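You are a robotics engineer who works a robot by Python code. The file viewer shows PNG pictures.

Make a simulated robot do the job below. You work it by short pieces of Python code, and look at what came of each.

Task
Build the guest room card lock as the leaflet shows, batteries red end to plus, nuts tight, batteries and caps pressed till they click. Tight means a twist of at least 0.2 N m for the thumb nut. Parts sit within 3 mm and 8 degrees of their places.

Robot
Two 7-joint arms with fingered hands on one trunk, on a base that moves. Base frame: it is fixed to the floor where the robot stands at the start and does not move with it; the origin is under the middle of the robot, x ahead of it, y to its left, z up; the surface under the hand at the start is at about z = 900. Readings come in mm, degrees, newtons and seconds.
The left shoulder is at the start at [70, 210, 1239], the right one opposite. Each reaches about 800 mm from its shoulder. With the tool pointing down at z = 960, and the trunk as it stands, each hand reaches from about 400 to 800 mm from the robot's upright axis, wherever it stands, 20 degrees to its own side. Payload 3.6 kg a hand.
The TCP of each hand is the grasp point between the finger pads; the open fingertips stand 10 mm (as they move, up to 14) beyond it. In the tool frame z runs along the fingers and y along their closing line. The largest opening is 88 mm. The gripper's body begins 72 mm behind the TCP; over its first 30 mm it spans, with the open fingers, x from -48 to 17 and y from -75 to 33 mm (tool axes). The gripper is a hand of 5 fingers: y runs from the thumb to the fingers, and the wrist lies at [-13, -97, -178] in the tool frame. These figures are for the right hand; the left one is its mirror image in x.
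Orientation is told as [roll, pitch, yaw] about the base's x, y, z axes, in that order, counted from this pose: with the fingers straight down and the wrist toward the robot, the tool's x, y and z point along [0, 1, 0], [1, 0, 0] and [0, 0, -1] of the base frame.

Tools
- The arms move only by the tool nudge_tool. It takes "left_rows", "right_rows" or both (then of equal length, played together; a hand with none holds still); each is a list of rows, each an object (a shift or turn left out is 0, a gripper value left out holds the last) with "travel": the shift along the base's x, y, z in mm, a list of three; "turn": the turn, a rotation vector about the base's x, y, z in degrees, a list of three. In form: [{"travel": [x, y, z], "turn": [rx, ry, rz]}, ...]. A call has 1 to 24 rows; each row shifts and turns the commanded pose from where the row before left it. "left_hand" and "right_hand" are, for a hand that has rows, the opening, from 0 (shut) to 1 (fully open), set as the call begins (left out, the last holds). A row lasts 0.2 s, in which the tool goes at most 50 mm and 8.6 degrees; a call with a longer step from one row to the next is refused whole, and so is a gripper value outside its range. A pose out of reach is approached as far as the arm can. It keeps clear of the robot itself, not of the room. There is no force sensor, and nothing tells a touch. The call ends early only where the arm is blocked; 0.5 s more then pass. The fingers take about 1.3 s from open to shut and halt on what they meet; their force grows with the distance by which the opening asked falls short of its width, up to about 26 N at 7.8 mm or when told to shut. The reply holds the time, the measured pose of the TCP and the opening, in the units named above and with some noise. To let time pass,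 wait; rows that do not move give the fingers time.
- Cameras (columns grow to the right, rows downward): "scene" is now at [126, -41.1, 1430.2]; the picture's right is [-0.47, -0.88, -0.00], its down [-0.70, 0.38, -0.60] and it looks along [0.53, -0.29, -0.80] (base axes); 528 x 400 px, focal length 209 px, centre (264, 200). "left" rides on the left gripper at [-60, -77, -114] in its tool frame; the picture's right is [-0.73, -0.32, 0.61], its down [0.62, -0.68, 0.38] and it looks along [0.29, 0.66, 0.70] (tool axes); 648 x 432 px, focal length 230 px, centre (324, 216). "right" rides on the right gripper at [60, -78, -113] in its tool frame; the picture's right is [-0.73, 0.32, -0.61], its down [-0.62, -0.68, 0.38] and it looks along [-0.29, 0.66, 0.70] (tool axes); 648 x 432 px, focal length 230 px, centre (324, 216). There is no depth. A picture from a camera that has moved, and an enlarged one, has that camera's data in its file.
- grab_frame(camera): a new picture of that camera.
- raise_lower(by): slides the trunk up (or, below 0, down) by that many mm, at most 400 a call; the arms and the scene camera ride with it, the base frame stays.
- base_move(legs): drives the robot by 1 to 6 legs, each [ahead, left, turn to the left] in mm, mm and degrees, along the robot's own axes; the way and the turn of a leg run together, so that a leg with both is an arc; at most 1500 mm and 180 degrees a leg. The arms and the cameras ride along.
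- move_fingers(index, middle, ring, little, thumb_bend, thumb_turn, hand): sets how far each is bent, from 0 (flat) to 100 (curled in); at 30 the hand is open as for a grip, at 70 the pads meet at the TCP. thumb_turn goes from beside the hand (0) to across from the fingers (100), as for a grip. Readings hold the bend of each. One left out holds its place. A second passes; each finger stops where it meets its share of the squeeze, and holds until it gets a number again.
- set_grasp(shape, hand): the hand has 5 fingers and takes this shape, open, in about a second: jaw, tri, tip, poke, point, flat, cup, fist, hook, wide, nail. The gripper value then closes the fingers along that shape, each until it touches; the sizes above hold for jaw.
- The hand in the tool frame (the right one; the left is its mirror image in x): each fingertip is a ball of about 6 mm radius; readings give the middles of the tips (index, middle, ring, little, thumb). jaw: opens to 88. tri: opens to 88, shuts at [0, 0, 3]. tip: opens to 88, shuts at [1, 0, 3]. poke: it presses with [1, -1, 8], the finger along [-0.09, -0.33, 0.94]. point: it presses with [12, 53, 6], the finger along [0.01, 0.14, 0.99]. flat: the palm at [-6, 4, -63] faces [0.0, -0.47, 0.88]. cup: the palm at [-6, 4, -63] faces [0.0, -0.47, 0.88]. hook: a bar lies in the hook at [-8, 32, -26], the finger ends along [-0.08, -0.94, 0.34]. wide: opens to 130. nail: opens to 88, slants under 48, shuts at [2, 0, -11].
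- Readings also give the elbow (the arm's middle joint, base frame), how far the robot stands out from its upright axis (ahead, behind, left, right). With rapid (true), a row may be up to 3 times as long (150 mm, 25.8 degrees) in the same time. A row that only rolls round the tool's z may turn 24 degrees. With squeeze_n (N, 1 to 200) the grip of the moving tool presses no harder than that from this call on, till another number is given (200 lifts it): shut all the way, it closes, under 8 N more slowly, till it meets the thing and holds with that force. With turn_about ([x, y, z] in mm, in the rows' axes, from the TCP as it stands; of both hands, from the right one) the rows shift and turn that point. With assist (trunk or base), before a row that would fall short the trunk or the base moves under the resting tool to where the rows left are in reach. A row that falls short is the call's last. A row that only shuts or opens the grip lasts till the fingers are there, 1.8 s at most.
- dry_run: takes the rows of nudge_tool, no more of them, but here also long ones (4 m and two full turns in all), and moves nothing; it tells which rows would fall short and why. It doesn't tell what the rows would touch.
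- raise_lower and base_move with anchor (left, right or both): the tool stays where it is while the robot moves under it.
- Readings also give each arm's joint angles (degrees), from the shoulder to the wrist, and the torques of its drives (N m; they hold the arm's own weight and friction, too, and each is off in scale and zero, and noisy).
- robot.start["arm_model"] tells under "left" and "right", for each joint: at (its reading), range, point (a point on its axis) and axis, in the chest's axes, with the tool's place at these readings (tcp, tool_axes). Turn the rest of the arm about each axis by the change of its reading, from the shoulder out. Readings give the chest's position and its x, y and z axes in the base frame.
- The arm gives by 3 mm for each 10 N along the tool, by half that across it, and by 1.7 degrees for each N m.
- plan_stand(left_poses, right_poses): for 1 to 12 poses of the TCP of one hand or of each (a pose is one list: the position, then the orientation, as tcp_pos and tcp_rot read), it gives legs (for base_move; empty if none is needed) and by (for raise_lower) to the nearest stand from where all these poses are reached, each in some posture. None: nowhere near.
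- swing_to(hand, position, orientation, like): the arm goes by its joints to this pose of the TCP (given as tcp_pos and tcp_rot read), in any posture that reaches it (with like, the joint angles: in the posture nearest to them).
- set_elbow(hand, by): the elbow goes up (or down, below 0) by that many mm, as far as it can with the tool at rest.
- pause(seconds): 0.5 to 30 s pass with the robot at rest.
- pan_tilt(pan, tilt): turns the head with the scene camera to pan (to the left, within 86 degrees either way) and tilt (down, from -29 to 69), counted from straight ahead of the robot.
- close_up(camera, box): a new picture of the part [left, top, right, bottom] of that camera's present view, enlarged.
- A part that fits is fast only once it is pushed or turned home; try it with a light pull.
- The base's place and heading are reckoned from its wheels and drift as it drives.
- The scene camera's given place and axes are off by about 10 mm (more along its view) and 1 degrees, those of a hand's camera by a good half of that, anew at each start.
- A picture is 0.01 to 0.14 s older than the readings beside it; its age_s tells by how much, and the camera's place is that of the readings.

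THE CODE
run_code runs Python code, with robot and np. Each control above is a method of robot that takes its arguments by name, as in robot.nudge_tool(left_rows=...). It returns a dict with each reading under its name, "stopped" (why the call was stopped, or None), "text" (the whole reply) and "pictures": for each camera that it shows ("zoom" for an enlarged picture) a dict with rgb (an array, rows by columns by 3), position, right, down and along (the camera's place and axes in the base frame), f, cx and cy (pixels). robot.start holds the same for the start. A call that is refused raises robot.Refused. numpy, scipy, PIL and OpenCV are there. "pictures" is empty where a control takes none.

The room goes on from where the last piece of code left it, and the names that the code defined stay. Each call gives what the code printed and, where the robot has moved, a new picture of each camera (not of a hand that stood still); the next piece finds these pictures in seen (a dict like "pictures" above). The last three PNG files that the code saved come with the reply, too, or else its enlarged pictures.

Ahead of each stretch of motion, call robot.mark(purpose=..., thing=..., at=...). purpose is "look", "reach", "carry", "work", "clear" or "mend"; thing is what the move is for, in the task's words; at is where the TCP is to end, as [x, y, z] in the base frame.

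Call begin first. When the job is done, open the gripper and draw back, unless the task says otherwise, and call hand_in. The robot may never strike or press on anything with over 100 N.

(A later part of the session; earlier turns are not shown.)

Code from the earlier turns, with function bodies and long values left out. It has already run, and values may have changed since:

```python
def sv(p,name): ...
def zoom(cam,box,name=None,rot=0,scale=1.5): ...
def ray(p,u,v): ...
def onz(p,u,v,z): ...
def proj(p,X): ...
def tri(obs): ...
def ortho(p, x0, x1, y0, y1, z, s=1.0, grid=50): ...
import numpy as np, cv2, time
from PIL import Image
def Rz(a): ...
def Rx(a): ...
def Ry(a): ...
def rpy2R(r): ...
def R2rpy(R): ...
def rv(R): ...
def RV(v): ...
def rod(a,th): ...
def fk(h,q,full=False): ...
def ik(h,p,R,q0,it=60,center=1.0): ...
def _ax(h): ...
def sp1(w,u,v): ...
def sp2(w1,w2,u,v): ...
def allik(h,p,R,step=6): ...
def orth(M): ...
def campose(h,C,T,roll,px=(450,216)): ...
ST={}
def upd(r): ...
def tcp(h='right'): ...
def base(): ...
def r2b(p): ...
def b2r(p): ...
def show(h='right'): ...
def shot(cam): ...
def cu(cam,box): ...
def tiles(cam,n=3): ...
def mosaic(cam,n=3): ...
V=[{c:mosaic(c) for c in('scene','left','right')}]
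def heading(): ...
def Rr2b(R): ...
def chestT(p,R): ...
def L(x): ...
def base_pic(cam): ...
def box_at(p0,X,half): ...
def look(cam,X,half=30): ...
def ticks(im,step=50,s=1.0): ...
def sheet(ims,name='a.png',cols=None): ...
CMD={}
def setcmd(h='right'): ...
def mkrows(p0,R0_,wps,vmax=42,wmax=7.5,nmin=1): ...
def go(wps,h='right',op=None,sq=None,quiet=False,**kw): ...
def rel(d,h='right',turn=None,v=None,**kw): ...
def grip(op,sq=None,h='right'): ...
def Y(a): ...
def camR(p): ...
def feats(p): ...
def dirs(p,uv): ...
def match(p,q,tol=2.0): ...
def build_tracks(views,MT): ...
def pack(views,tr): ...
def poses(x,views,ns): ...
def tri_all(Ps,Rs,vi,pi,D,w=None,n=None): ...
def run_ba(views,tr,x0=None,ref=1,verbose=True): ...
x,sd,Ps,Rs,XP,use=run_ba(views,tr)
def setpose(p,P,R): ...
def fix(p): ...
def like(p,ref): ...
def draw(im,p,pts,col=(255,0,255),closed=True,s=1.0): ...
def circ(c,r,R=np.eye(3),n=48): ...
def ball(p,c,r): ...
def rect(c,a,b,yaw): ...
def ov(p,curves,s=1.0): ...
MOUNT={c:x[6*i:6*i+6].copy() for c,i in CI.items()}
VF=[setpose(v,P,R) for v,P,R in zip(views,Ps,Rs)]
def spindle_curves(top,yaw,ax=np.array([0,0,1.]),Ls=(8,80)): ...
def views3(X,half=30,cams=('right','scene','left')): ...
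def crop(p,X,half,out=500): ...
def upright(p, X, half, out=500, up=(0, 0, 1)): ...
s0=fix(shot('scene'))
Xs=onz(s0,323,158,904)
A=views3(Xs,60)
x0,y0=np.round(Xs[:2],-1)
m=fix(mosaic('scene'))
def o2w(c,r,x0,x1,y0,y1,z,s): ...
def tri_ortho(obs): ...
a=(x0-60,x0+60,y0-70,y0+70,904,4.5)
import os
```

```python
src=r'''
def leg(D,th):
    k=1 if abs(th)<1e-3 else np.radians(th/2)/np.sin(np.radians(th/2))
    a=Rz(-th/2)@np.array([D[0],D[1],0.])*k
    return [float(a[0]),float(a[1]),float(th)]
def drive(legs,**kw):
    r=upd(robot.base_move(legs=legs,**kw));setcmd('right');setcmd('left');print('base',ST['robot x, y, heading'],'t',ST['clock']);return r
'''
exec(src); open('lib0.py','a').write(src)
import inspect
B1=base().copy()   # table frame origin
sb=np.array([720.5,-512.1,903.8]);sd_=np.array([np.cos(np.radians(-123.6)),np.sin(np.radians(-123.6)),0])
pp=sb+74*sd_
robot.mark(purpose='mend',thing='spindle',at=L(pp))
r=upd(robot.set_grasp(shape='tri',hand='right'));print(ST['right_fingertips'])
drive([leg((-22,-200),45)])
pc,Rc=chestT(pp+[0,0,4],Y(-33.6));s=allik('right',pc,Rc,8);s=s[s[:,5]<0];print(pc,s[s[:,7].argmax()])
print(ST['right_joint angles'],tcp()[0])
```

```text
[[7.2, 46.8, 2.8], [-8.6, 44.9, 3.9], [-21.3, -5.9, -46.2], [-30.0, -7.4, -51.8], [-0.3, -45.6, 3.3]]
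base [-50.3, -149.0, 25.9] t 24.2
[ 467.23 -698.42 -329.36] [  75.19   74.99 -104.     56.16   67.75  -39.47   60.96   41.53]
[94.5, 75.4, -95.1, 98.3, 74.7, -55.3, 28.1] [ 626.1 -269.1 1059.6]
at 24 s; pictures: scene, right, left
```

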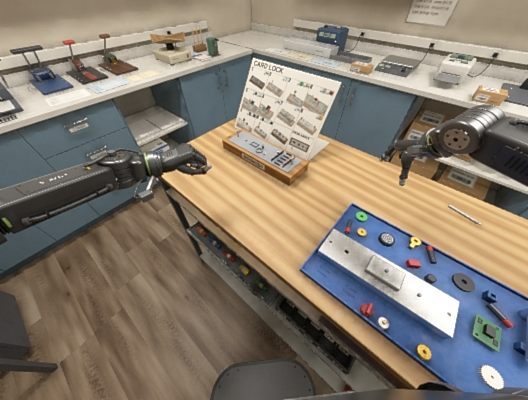

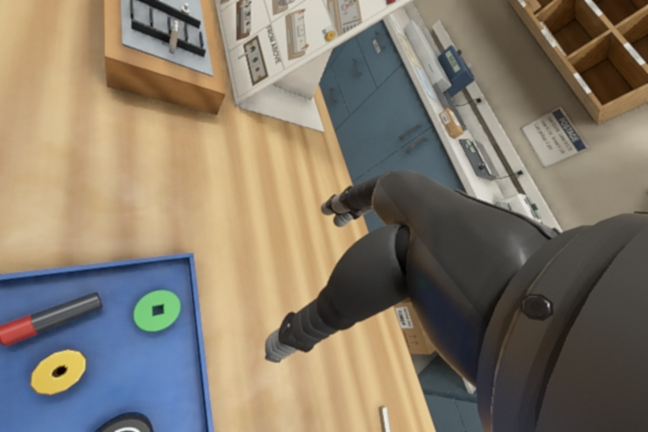

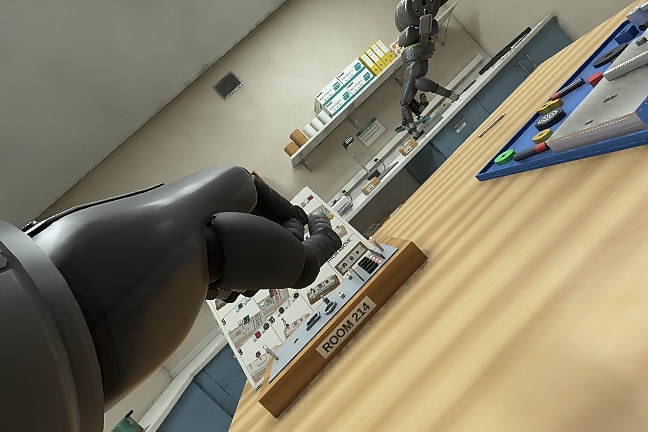

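```python
V.append({c:mosaic(c) for c in('scene','left','right')})
pa=fix(cu('scene',[225,60,345,165]));pb_=fix(cu('left',[200,280,308,352]));pc_=fix(cu('left',[215,320,323,392]));pd_=fix(cu('scene',[230,85,318,151]))
def upr_px(p,u,v,ang,out=600):
    o,d=ray(p,u,v);return upright(p,o+d*1000,1000*np.tan(np.radians(ang)),out)
sheet([upr_px(pb_,324,216,12,950),upr_px(pc_,260,216,11,950)],'a.png')
sheet([ticks(pd_['rgb'],s=2.2)],'b.png')
```

```text
at 24 s; pictures: a.png, b.png
```

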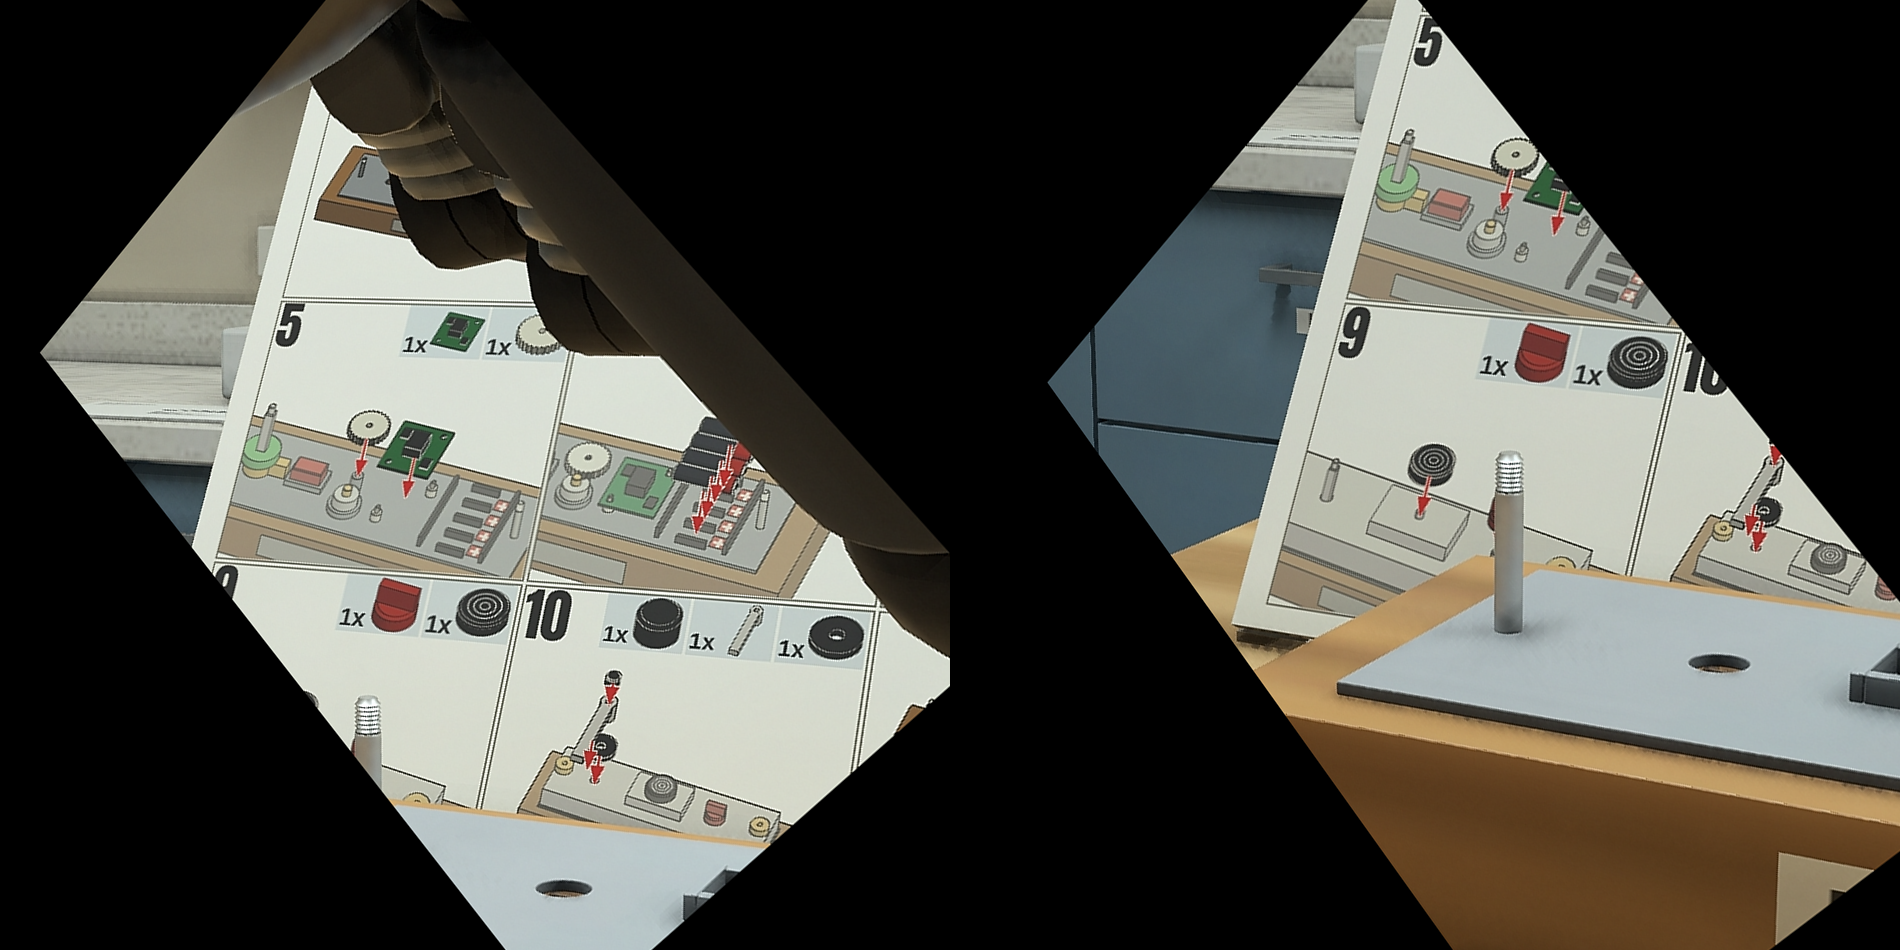

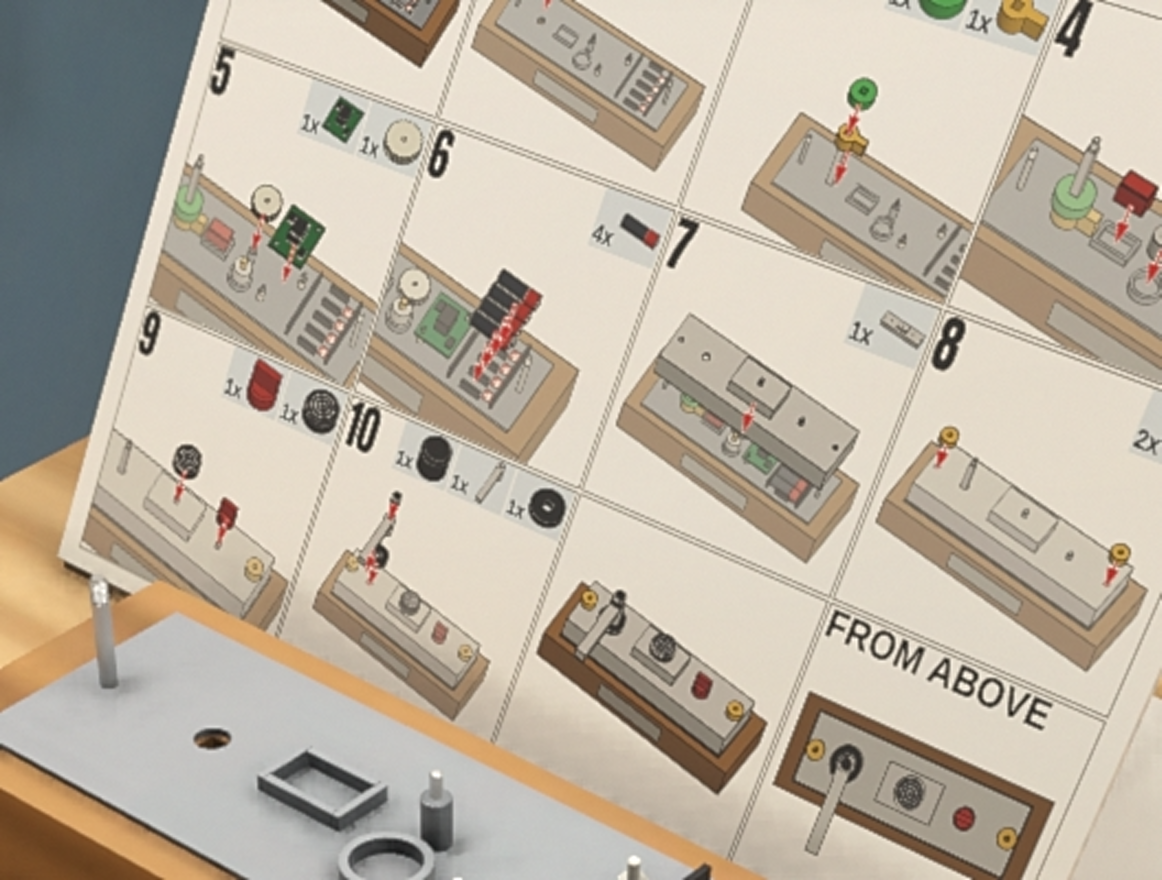

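```python
r=go([(pp+[0,0,42],Y(-33.6))],op=0.3);print(ST['right_fingertips'])
V.append({c:mosaic(c) for c in('right',)})
A=views3(pp+[0,0,15],45)
def bar_curves(b,d,w=8,Ln=88):
    n=np.cross([0,0,1],d);n/=np.linalg.norm(n);m_=np.cross(d,n)
    rs=[np.array([b+d*l+w/2*(i*n+j*m_) for i,j in((1,1),(1,-1),(-1,-1),(-1,1))]) for l in(0,Ln)]
    return rs+[np.array([rs[0][k],rs[1][k]]) for k in range(4)]+[circ(b+d*(Ln+8),3,np.array([n,m_,d]).T)]
def tipballs(p,which=(0,1,4),h='right'):
    pt,Rt=tcp(h);T=np.array(ST[h+'_fingertips'])@Rt.T+pt
    return [(ball(p,T[k],5.75),(0,255,0)) for k in which]
U=[upright(p,pp+[0,0,15],50,640) for p in A]
sheet([ov(p,bar_curves(sb,sd_)+tipballs(p)) for p in U])
```

```text
t=27.0 pos [ 681.  -570.6  947.1] err [1.45 3.14 1.3 ] rot [-0.2, -0.1, -33.5] rerr [-0.22  0.03  0.1 ] w 26.0 q [  82   79 -104   63   65  -46   60]
[[7.5, 18.0, 2.3], [-8.2, 19.2, 3.1], [-21.3, -5.9, -46.2], [-30.9, -6.9, -52.2], [0.3, -19.9, 2.9]]
at 27 s; pictures: scene, right, a.png
```

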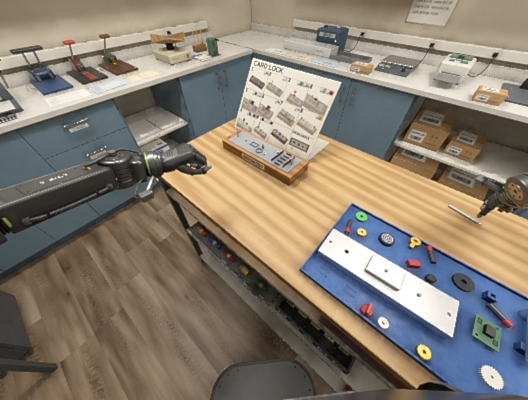

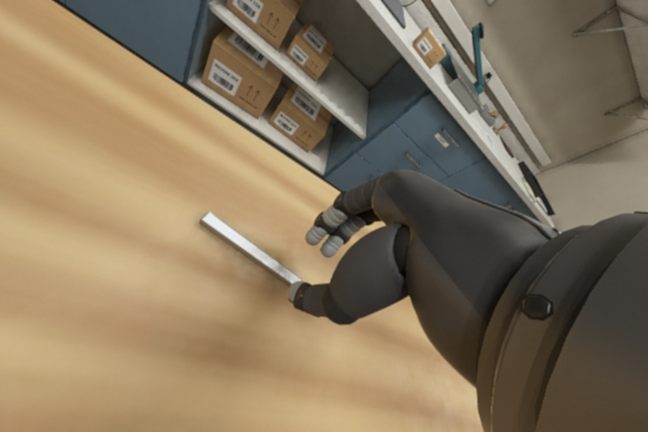

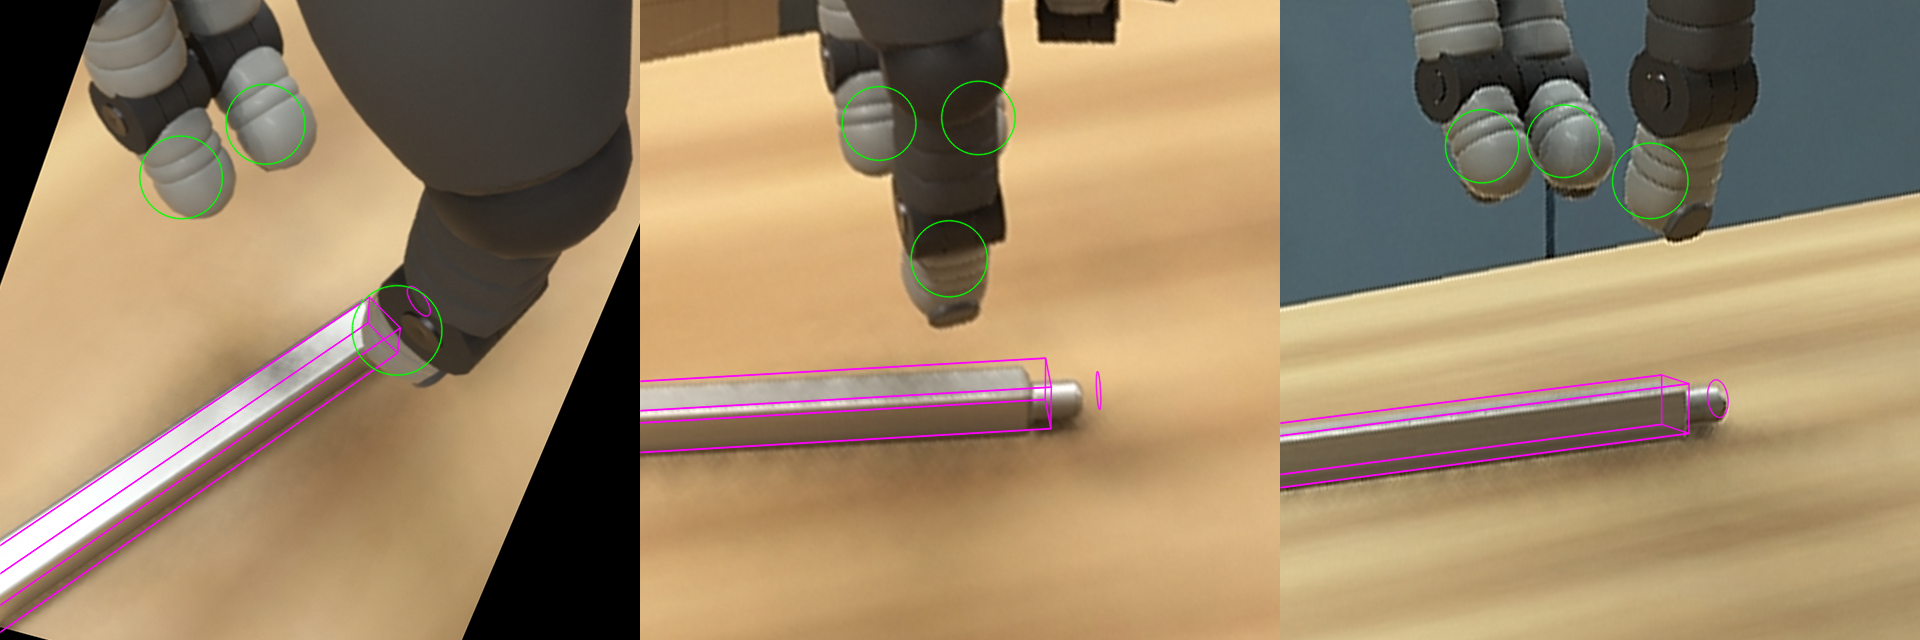

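```python
Rt=CMD['right'][1]
d=Rt[:,1]*1.0-Rt[:,0]*1.0
p0=CMD['right'][0]
r=go([(p0+d+[0,0,-30],None,20),(p0+d+[0,0,-39],None,5)])
r=grip(0,sq=10)
A=views3(pp,25)
U=[upright(p,pp+[0,0,5],28,640) for p in A]
sheet([ov(p,tipballs(p)) for p in U])
```

```text
t=28.2 pos [ 679.7 -574.5  909.7] err [-0.13  0.62  2.9 ] rot [0.0, -0.1, -33.6] rerr [-0.06 -0.08 -0.  ] w 26.4 q [  76   76 -105   57   67  -40   62]
grip w 8.9 tips [[7.3, 10.3, 3.2], [-9.4, 9.4, 2.5], [-21.3, -5.9, -46.2], [-30.9, -6.9, -52.2], [-0.3, -14.8, 2.6]] err [0.37 2.92 4.  ]
at 29 s; pictures: scene, right, a.png
```

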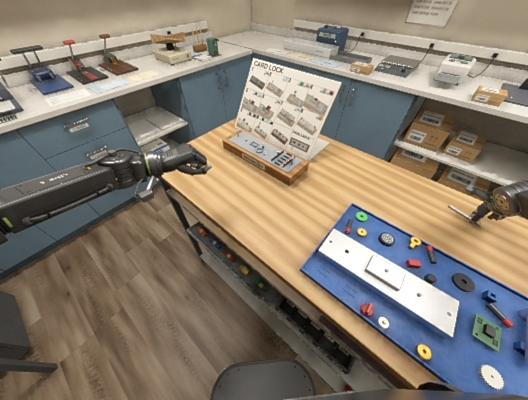

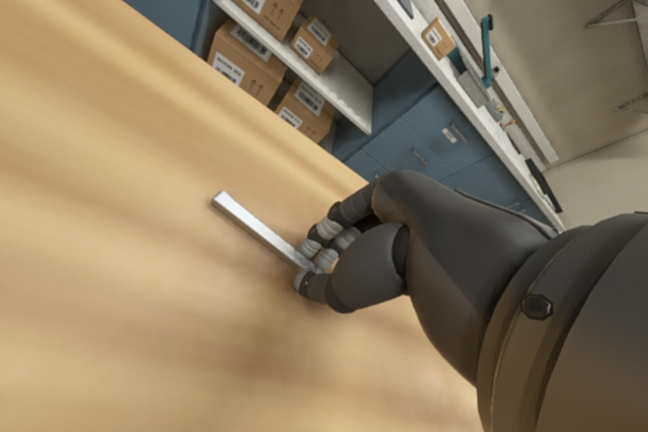

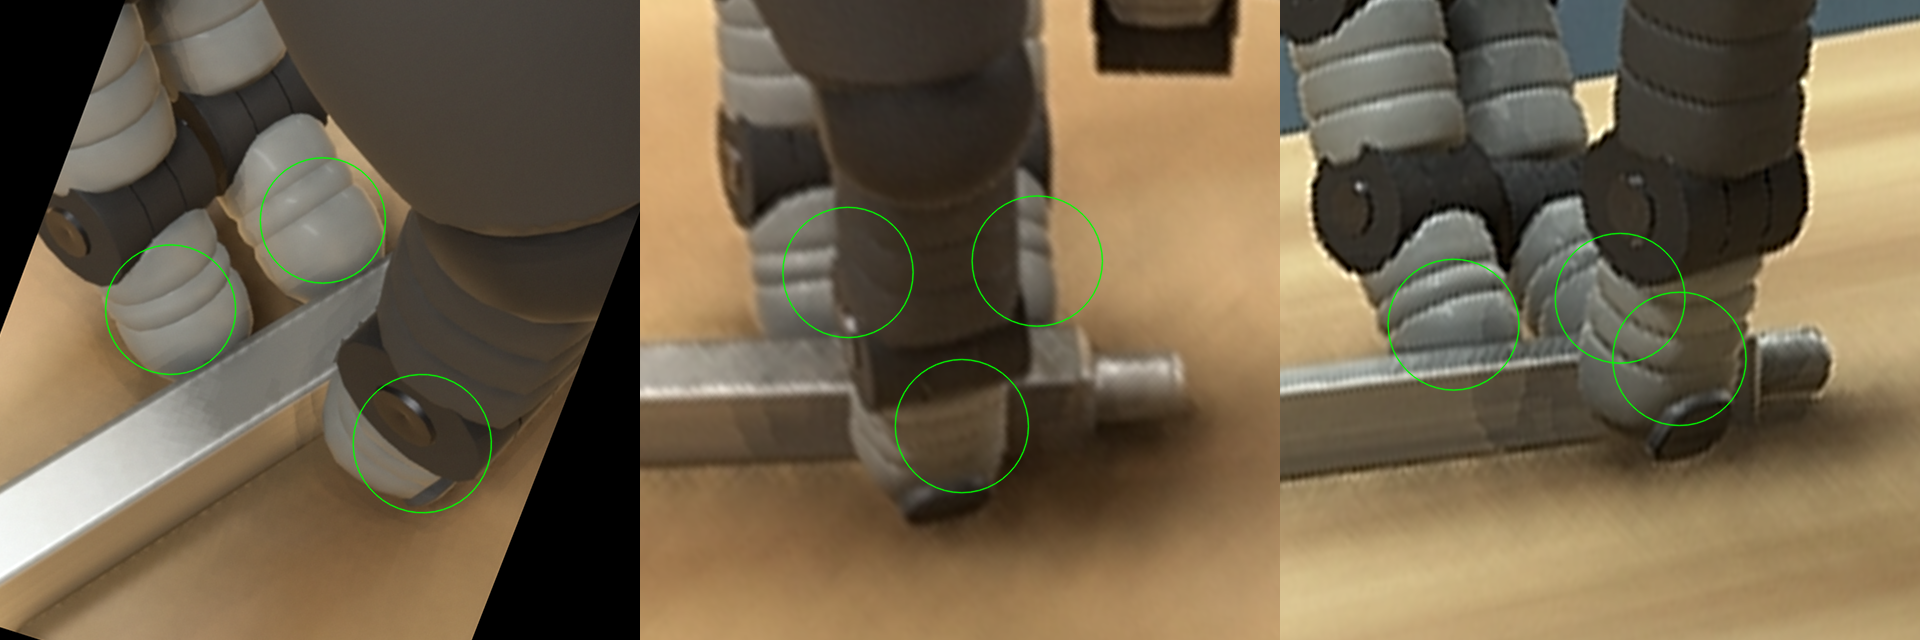

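```python
p0=CMD['right'][0]
r=go([(p0+[0,0,3],None,1),(p0+[0,0,15],None,6)]);print(ST['right_fingertips'],ST['right_bend'])
pt,Rt=tcp()
A=views3(pt+Rt[:,0]*25,50)
U=[upright(p,pt+Rt[:,0]*25,55,640) for p in A]
sheet([ov(p,tipballs(p)) for p in U])
```

```text
t=31.5 pos [ 680.7 -575.3  925. ] err [ 0.87 -0.18  3.2 ] rot [-0.1, -0.1, -33.6] rerr [-0.14 -0.03 -0.  ] w 3.4 q [  78   77 -104   59   66  -42   61]
[[7.3, 5.4, 2.9], [-6.9, 5.0, 2.8], [-20.8, -4.7, -54.9], [-31.0, -4.8, -59.1], [0.1, -10.0, 2.0]] [69.0, 70.0, 100.0, 100.0, 66.0, 100.0]
at 31 s; pictures: scene, right, a.png
```

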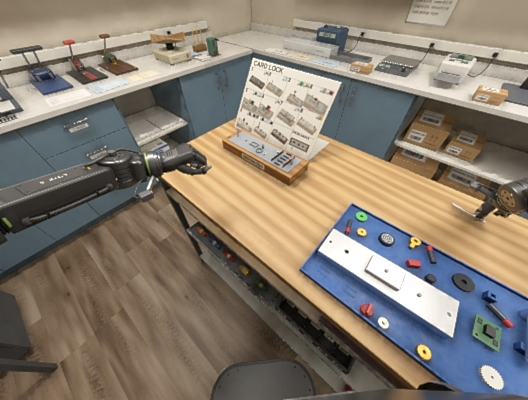

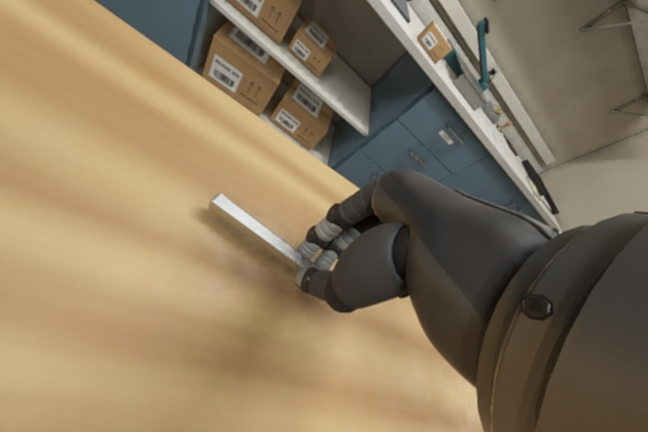

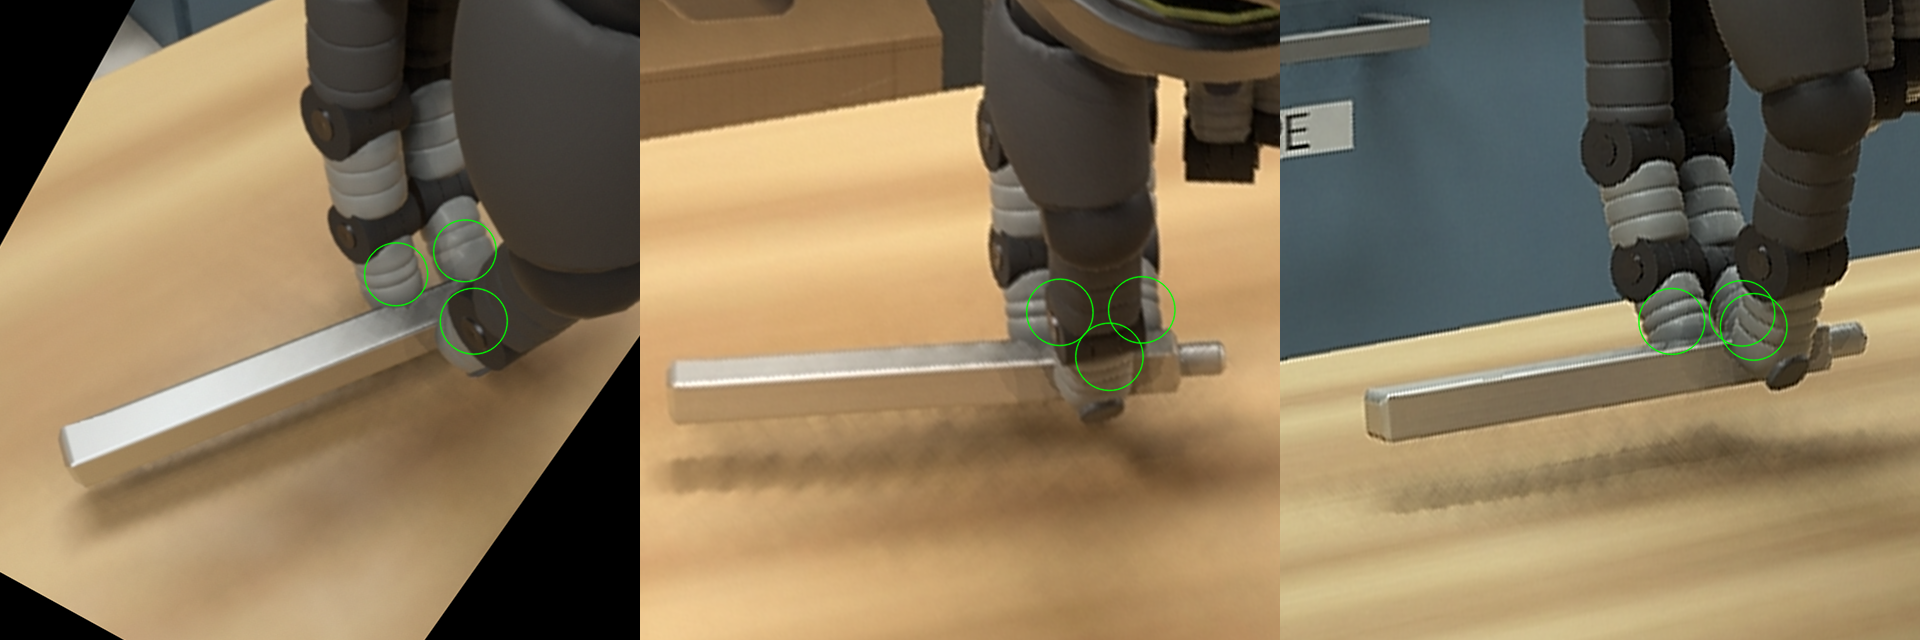

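```python
def tris(U,pts,W=640):
    return tri([(p,q[0]-W*k,q[1]) for k,(p,q) in enumerate(zip(U,pts)) if q is not None])
def intool(X): 
    pt,Rt=tcp();return (np.array(X)-pt)@Rt
for nm,pts in [('near top',[(72,465),(672,388),(1388,402)]),('far top',[(63,429),(676,361),(1368,393)]),('near bot',[(85,488),(673,422),(1390,441)]),('pin',[None,(1222,357),(1862,338)])]:
    X,e=tris(U,pts);print(nm,X,e,intool(X))
print([intool(p['position']) for p in A[:1]])
REFH=cu('right',[200,170,362,278])
```

```text
near top [ 715.48 -511.7   917.28] [1.43, 2.62, 2.32] [72.23 -6.24  7.59]
far top [ 721.24 -516.06  917.59] [1.1, 2.21, 2.02] [71.79  0.97  7.29]
near bot [ 714.56 -511.09  910.78] [1.38, 2.67, 2.08] [72.25 -7.36 14.08]
pin [ 660.86 -586.61  920.33] [1.89, 1.89] [-20.39 -10.27   4.69]
[array([  58.58,  -74.74, -117.4 ])]
at 31 s; pictures: 300_zoom.png
```

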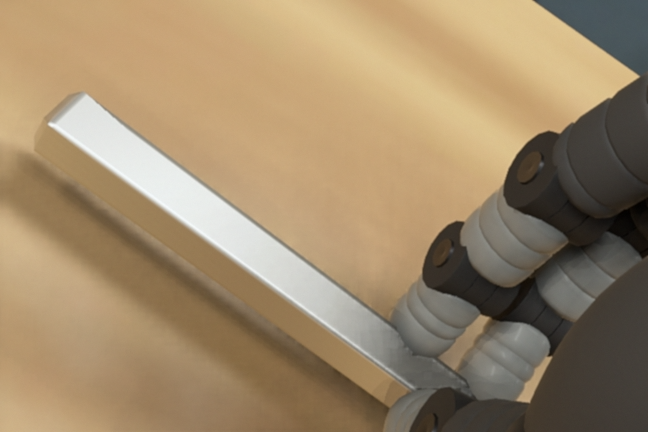

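```python
sc5=fix(V[5]['scene']);lf5=fix(V[5]['left'])
X,e=tri([(pd_,212/2.2,738/2.2),(upr_px(pc_,260,216,11,950),1719-950,663)]);print('hole',X,e)
Xs_,e=tri([(pd_,100/2.2,582/2.2),(upr_px(pc_,260,216,11,950),1509-950,455)]);print('stud top',Xs_,e)
HOLE0=X
sheet([ortho(sc5,600,900,-20,420,X[2],2.1,50),ortho(VF[3],600,900,-20,420,X[2],2.1,50)])
```

```text
hole [771.02 246.68 947.74] [1.04, 1.04]
stud top [787.72 289.98 984.35] [0.43, 0.43]
at 31 s; pictures: a.png
```

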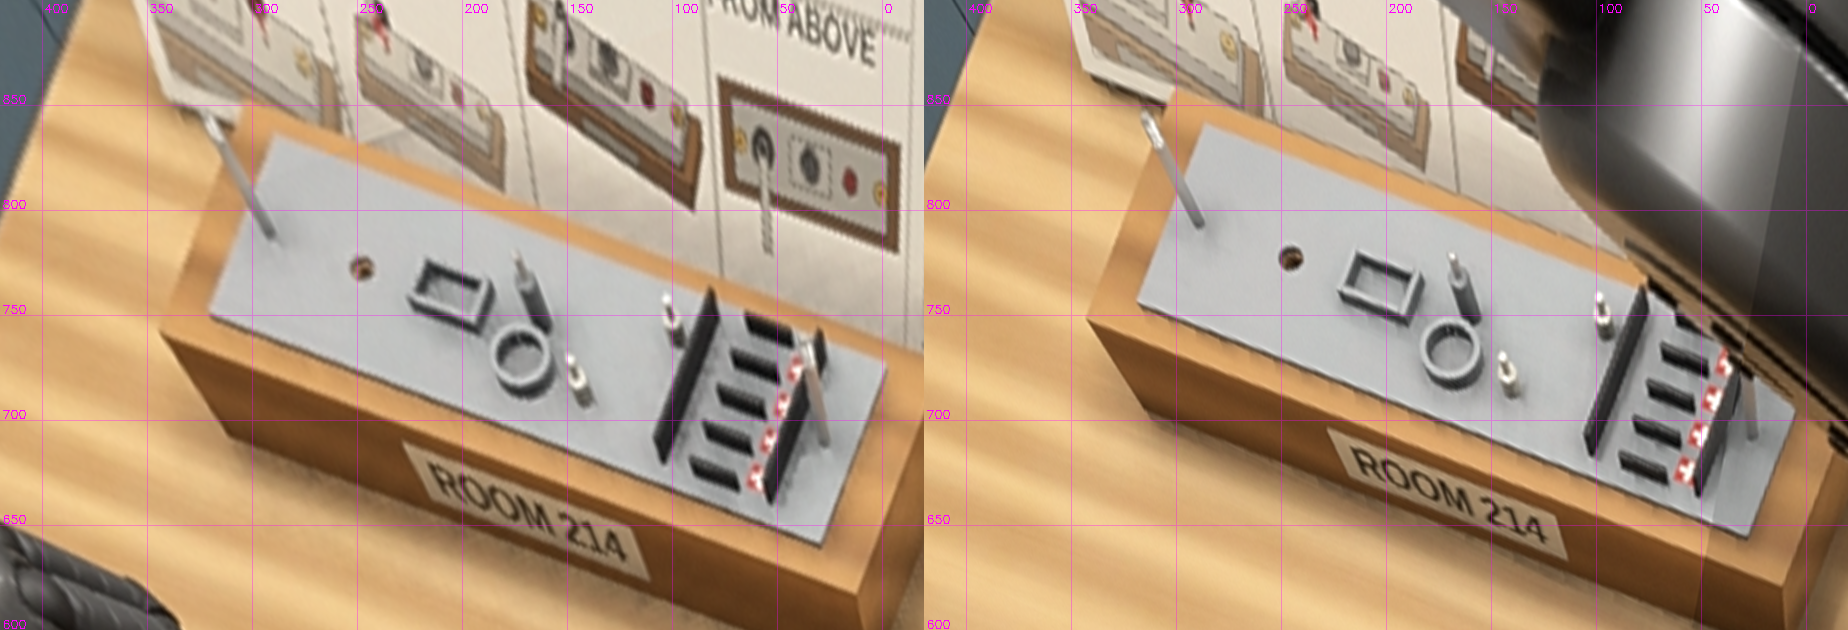

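```python
def toT(X): return Rz(21.3)@(np.array(X,float)-[B1[0],B1[1],0])
def frT(X): return Rz(-21.3)@np.array(X,float)+[B1[0],B1[1],0]
s0=fix(shot('scene'))
for nm,uv,z in[('chair foot',(56,366),0),('chair seat',(15,295),450),('chair seat',(28,340),450),('cabinet',(100,225),0),('cabinet',(0,275),0),('table corner',(160,176),900),('leg',(212,262),0)]:
    print(nm,toT(onz(s0,*uv,z)))
print('now',toT([*base()[:2],0]),base())
RH=np.array([[0,0,-1],[0,1,0],[1,0,0.]]).T
p0,Ra=CMD['right']
w1=(p0+[-15,8,60],Ra,25)
w2=(r2b([560,-420,1085]),RV(0.45*rv(Rr2b(RH)@Ra.T))@Ra)
w3=(r2b([590,-130,1085]),Rr2b(RH))
rows,_,_=mkrows(p0,Ra,[w1,w2,w3]);print(len(rows),np.linalg.norm(rv(Rr2b(RH)@Ra.T)))
print(robot.dry_run(right_rows=rows[:24])['text'])
p,R=p0,Ra;q=np.array(ST['right_joint angles'])
for k,rw in enumerate(rows):
    p=p+rw['travel'];R=RV(rw['turn'])@R
    q,e,mg=ik('right',*chestT(p,R),q,12)
    if k%3==0 or k==len(rows)-1: print(b2r(p).round(0),q.round(0),round(e,1),round(mg),'cam z',(p+R@[60,-78,-113])[2].round(0))
sv(cu('scene',[0,200,264,400]),'a.png')
```

```text
chair foot [-616.73  779.59   -0.  ]
chair seat [-443.29  932.36  450.  ]
chair seat [-445.97  680.72  450.  ]
cabinet [ -91.77 1567.67    0.  ]
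cabinet [-726.29 1646.76    0.  ]
table corner [264.79 590.29 900.  ]
leg [324.31 619.61  -0.  ]
now [ -19.24 -208.32    0.  ] [ -50.3 -149.    25.9]
25 158.5621512071169
every row is in reach
right fingertips at the last pose, as now bent (base frame): [[547.0, -24.0, 1078.0], [548.0, -26.0, 1093.0], [498.0, -57.0, 1108.0], [495.0, -60.0, 1118.0], [552.0, -40.0, 1085.0]]
[ 467. -698.  942.] [  79.   79. -102.   63.   65.  -45.   60.] 0.0 36 cam z 1055.0
[ 471. -662.  992.] [ 83.  86. -97.  80.  52. -54.  65.] 0.0 27 cam z 1096.0
[ 500. -581. 1023.] [ 82.  88. -95. 102.  29. -58.  75.] 0.0 23 cam z 1095.0
[ 530. -501. 1054.] [ 80.  85. -94. 114.  10. -63.  75.] 0.0 18 cam z 1089.0
[ 560. -420. 1085.] [ 78.  79. -94. 120.  -4. -65.  68.] 0.0 16 cam z 1083.0
[ 568. -347. 1085.] [ 73.  75. -95. 124. -22. -62.  62.] 0.0 19 cam z 1051.0
[ 575. -275. 1085.] [ 70.  70. -95. 123. -36. -54.  53.] 0.0 21 cam z 1029.0
[ 583. -202. 1085.] [ 70.  64. -96. 120. -45. -42.  44.] 0.0 24 cam z 1020.0
[ 590. -130. 1085.] [ 74.  58. -97. 116. -48. -28.  34.] 0.0 28 cam z 1025.0
at 31 s; pictures: scene, a.png
```

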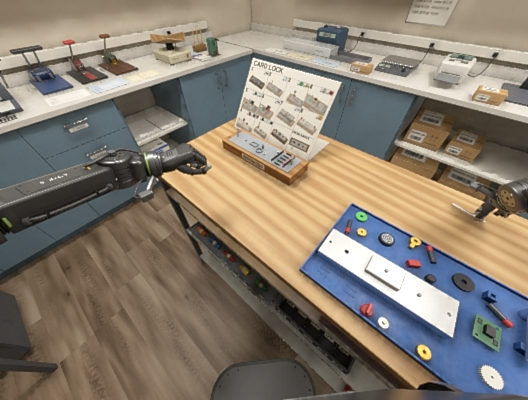

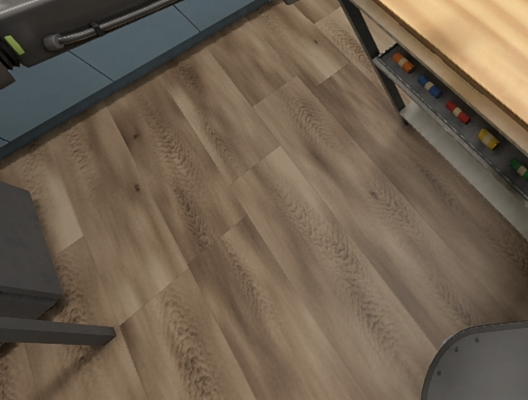

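```python
robot.mark(purpose='carry',thing='spindle',at=[776,245,1010])
r=go([w1,w2,w3],wmax=8.2)
H1=cu('right',[200,170,362,278])
sheet([REFH,H1])
```

```text
t=37.3 pos [ 538.3   -8.3 1081. ] err [ 1.08 -0.07 -4.  ] rot [-89.9, 0.0, 115.9] rerr [-0.04  0.09  0.  ] w 2.9 q [  88   56 -115  116  -52  -35   44]
at 37 s; pictures: scene, right, a.png
```

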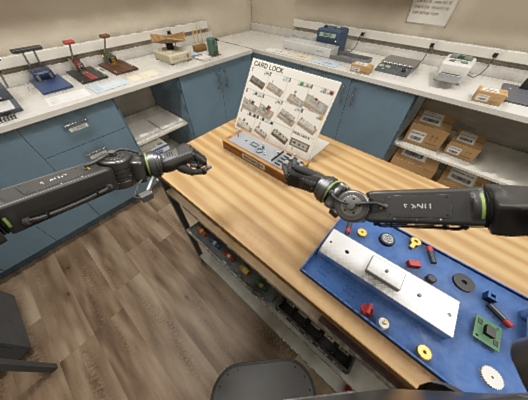

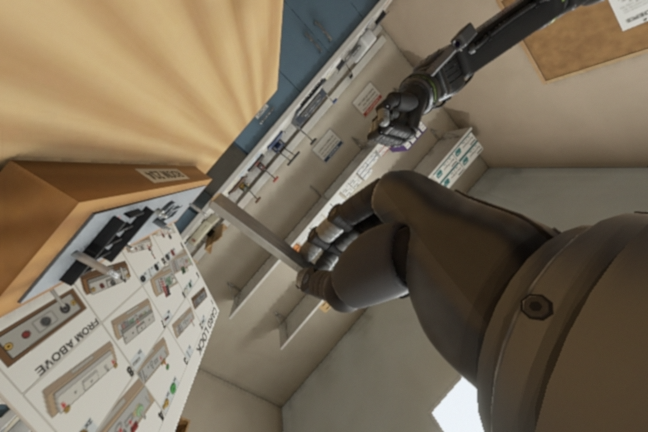

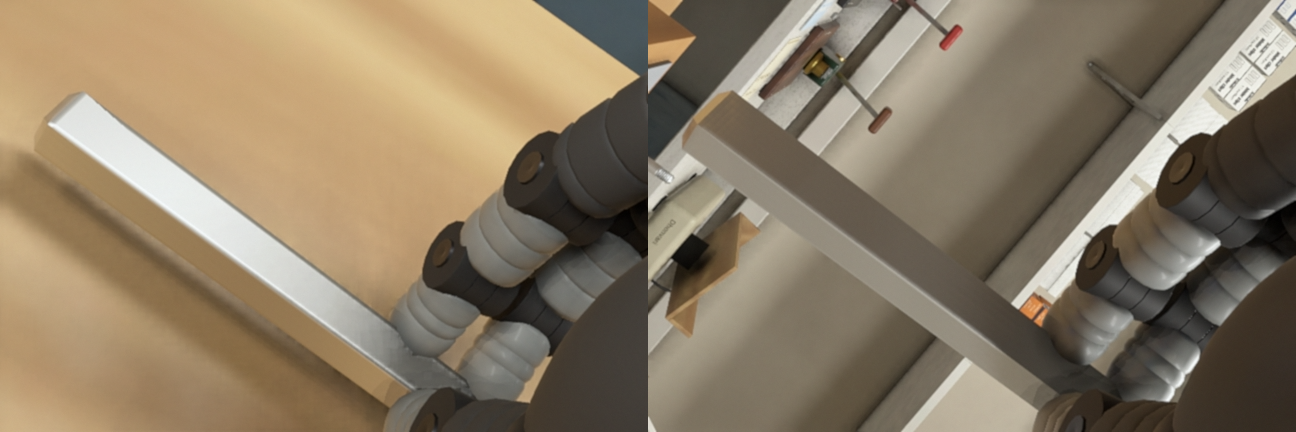

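```python
V.append({c:mosaic(c) for c in('right','left')})
cur=toT([*base()[:2],0]);hd=base()[2]+21.3
D1=Rz(-hd)@(np.array([0,20,0])-cur)
drive([leg(D1,-hd),[0,545,0]])
print(toT([*base()[:2],0]),b2r(HOLE0))
V.append({c:mosaic(c) for c in('scene','right','left')})
pt,Rt=tcp()
A=views3(np.array([776,245,1010]),85)
sheet([upright(p,[776,245,1010],90,640) for p in A])
```

```text
base [242.7, 580.7, -20.0] t 42.7
[-11.32 577.97   0.  ] [ 610.7  -133.18  947.74]
at 43 s; pictures: scene, right, left, a.png
```

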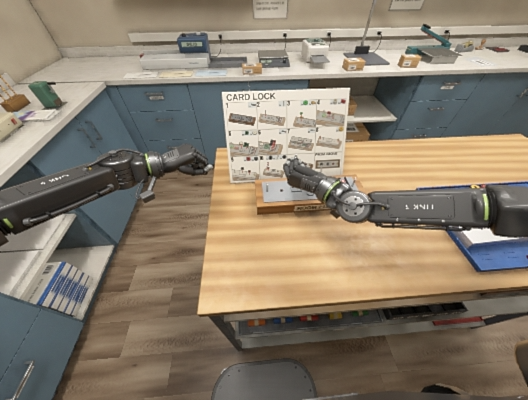

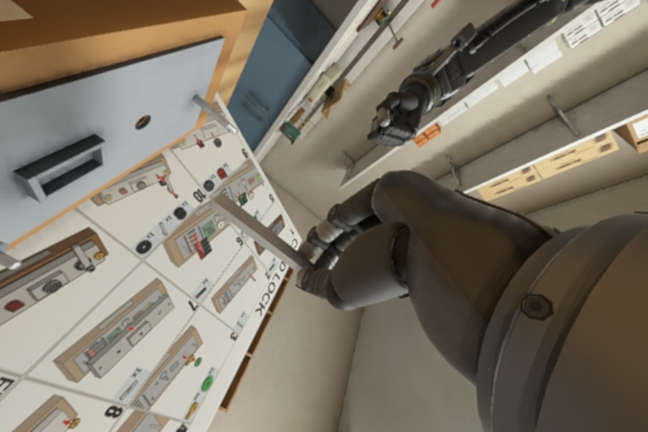

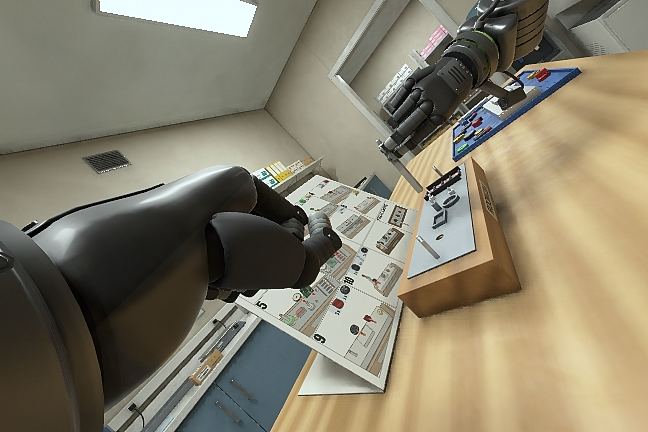

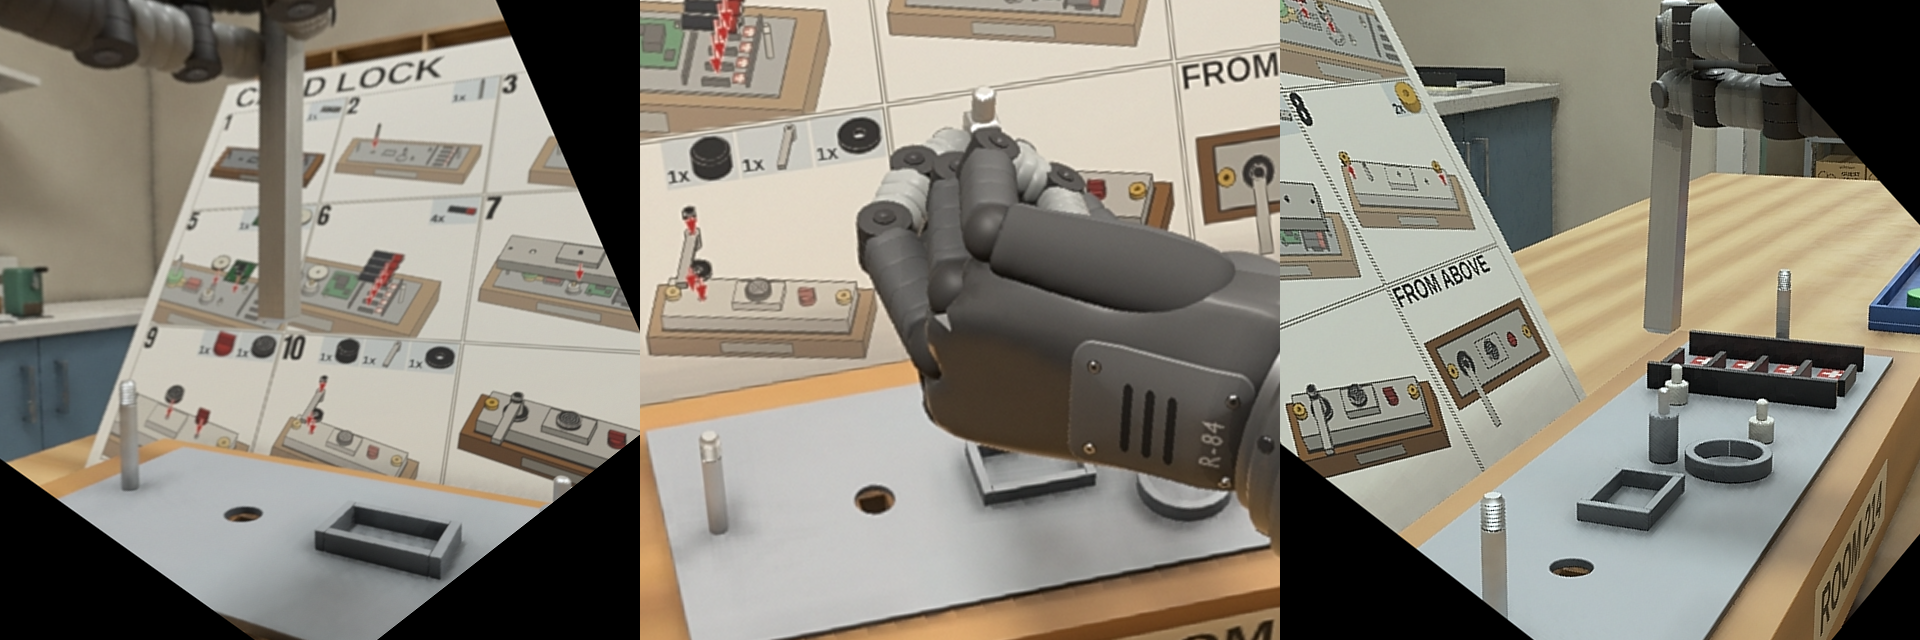

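```python
src=r'''
def plane_img(p,O,ex,ey,w,h,s):
    xs=(np.arange(int(w*s))+.5)/s;ys=(np.arange(int(h*s))+.5)/s
    X=O+xs[None,:,None]*ex+ys[:,None,None]*ey
    z=(X-p['position'])@p['along'];uv=proj(p,X).astype(np.float32)-0.5;uv[z<10]=-100
    g=p['gray']
    return cv2.remap(g,uv[...,0],uv[...,1],cv2.INTER_LINEAR)
sift=cv2.SIFT_create(nfeatures=5000,contrastThreshold=0.02)
def _sift(g,mask=None):
    kp,de=sift.detectAndCompute(g,mask)
    if not len(kp): return np.zeros((0,2)),np.zeros((0,128),np.float32),np.zeros(0)
    de=np.sqrt(de/(de.sum(1,keepdims=True)+1e-6)).astype(np.float32)
    return np.array([k.pt for k in kp])+0.25,de,np.array([k.size for k in kp])
def feats2(p):
    p['gray']=np.maximum(cv2.cvtColor(np.asarray(p['rgb']).astype(np.uint8),cv2.COLOR_RGB2GRAY),1)
    out=[_sift(p['gray'])]
    for O,ex,ey,w,h,s in PLANES:
        g=plane_img(p,O,ex,ey,w,h,s);mk=cv2.erode((g>0).astype(np.uint8),np.ones((13,13)))
        if mk.sum()<500: continue
        q,de,sz=_sift(g,mk)
        if len(q): out.append((proj(p,O+q[:,:1]/s*ex+q[:,1:]/s*ey),de,sz))
    uv,de,sz=[np.concatenate(a) for a in zip(*out)];ok=sz<30
    return uv[ok],de[ok],sz[ok]
def match2(p,q,tol=1.5,dp=12):
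    a,da,sa=p['kp'];b,db,sb=q['kp']
    S=da@db.T;top=np.argpartition(-S,4,axis=1)[:,:4];sv_=np.take_along_axis(S,top,1);o=np.argsort(-sv_,1);top=np.take_along_axis(top,o,1);sv_=np.take_along_axis(sv_,o,1)
    j=top[:,0];far=np.linalg.norm(b[top]-b[j][:,None],axis=2)>3;sec=np.where(far,sv_,sv_[:,-1:]).max(1)
    dd=lambda s:np.sqrt(2-2*np.minimum(s,1))
    i=np.where((dd(sv_[:,0])<0.78*dd(sec))&(dd(sv_[:,0])<0.45))[0];j=j[i]
    k=S[:,j].argmax(0);ok=np.linalg.norm(a[k]-a[i],axis=1)<3;i,j=i[ok],j[ok]
    d1=dirs(p,a[i])@camR(p).T;d2=dirs(q,b[j])@camR(q).T;t=np.array(q['position'])-p['position']
    n=np.cross(t,d1);n/=np.linalg.norm(n,axis=1)[:,None]+1e-9
    ok=np.degrees(abs((n*d2).sum(1)))<tol+np.degrees(dp/np.linalg.norm(t))*np.linalg.norm(np.cross(d1,d2),axis=1)
    if p['cam']==q['cam']: ok&=np.linalg.norm(a[i]-b[j],axis=1)>8
    return i[ok],j[ok]
'''
exec(src); open('lib0.py','a').write(src)
U=[upright(p,[776,245,1010],90,640) for p in A]
Xh,e=tris(U,[(243,513),(874,499),(1571,567)]);print(Xh,e)
Xl,e=tris(U,[(129,384),(709,436),(1492,496)]);print(Xl,e)
# leaflet plane from the first map
XT=np.array([toT(p) for p in XP]);sel=(XT[:,0]>660)&(XT[:,0]<900)&(XT[:,1]>200)&(XT[:,1]<620)&(XT[:,2]>960)&(XT[:,2]<1250)
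Q=XT[sel]
for thr in(30,10,4,2):
    co=np.linalg.lstsq(np.c_[np.ones(len(Q)),Q[:,1]-400,Q[:,2]-1000],Q[:,0],rcond=None)[0];rs=XT[sel][:,0]-np.c_[np.ones(sel.sum()),XT[sel][:,1]-400,XT[sel][:,2]-1000]@co;Q=XT[sel][abs(rs)<thr]
print(co*[1,100,100],len(Q),sel.sum(),Q.min(0),Q.max(0))
```

```text
[783.8  270.63 947.59] [1.89, 0.97, 0.94]
[800.6  313.65 984.49] [1.41, 1.03, 0.49]
[755.31  -0.52  58.1 ] 83 121 [743.34 227.32 977.92] [ 841.39  578.35 1150.52]
at 43 s; pictures: none, as the robot has not moved
```

```python
sl=np.array([0.581,0,1]);sl/=np.linalg.norm(sl)
PLANES=[(np.array([780,-520,912.]),np.array([0,1.,0]),np.array([-1.,0,0]),1150,520,1.8),
        (np.array([755.3,610,1000.])+sl*240,np.array([0,-1.,0]),-sl,420,360,2.5)]
def odoT(p,yaw,t):
    q=setpose(p,Rz(yaw)@np.array(p['position'])+t,Rz(yaw)@camR(p));return q
t1=-Rz(21.3)@np.array([B1[0],B1[1],0])
stand_of={0:0,1:1,2:1,3:1,4:1,5:2,6:2,7:2,8:3}
tt={0:t1,1:t1,2:t1,3:t1+Rz(21.3)@np.array([-8,-25,0])}
views=[];t=time.time()
for k,v in enumerate(V):
    for c,p in v.items():
        if k in(2,) and c=='scene' or (k==4 and c=='left'): continue
        q=odoT(p,21.3,tt[stand_of[k]]);q['stand']=stand_of[k];q['k']=k;q.pop('kp',None)
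        q['st']=dict(q['st']);q['st']['robot x, y, heading']=list((Rz(21.3)@np.array([*q['st']['robot x, y, heading'][:2],0])+tt[stand_of[k]]))
        m_=MOUNT[c];qq=setpose(q,q['position']+camR(q)@m_[:3],camR(q)@RV(m_[3:]))
        q['kp']=feats2(qq);qq['kp']=q['kp'];q['fx']=qq;views.append(q)
print(time.time()-t,len(views),[len(v['kp'][0]) for v in views])
MT={}
for i in range(len(views)):
    for j in range(i+1,len(views)):
        if np.linalg.norm(views[i]['position']-views[j]['position'])<8: continue
        MT[i,j]=match2(views[i]['fx'],views[j]['fx'])
print(time.time()-t)
```

```text
56.27207112312317 19 [8395, 9012, 5759, 7007, 4699, 5200, 3059, 3704, 3487, 8756, 9862, 8853, 4422, 2190, 7119, 8627, 9033, 7158, 9117]
200.92815852165222
at 43 s; pictures: none, as the robot has not moved
```

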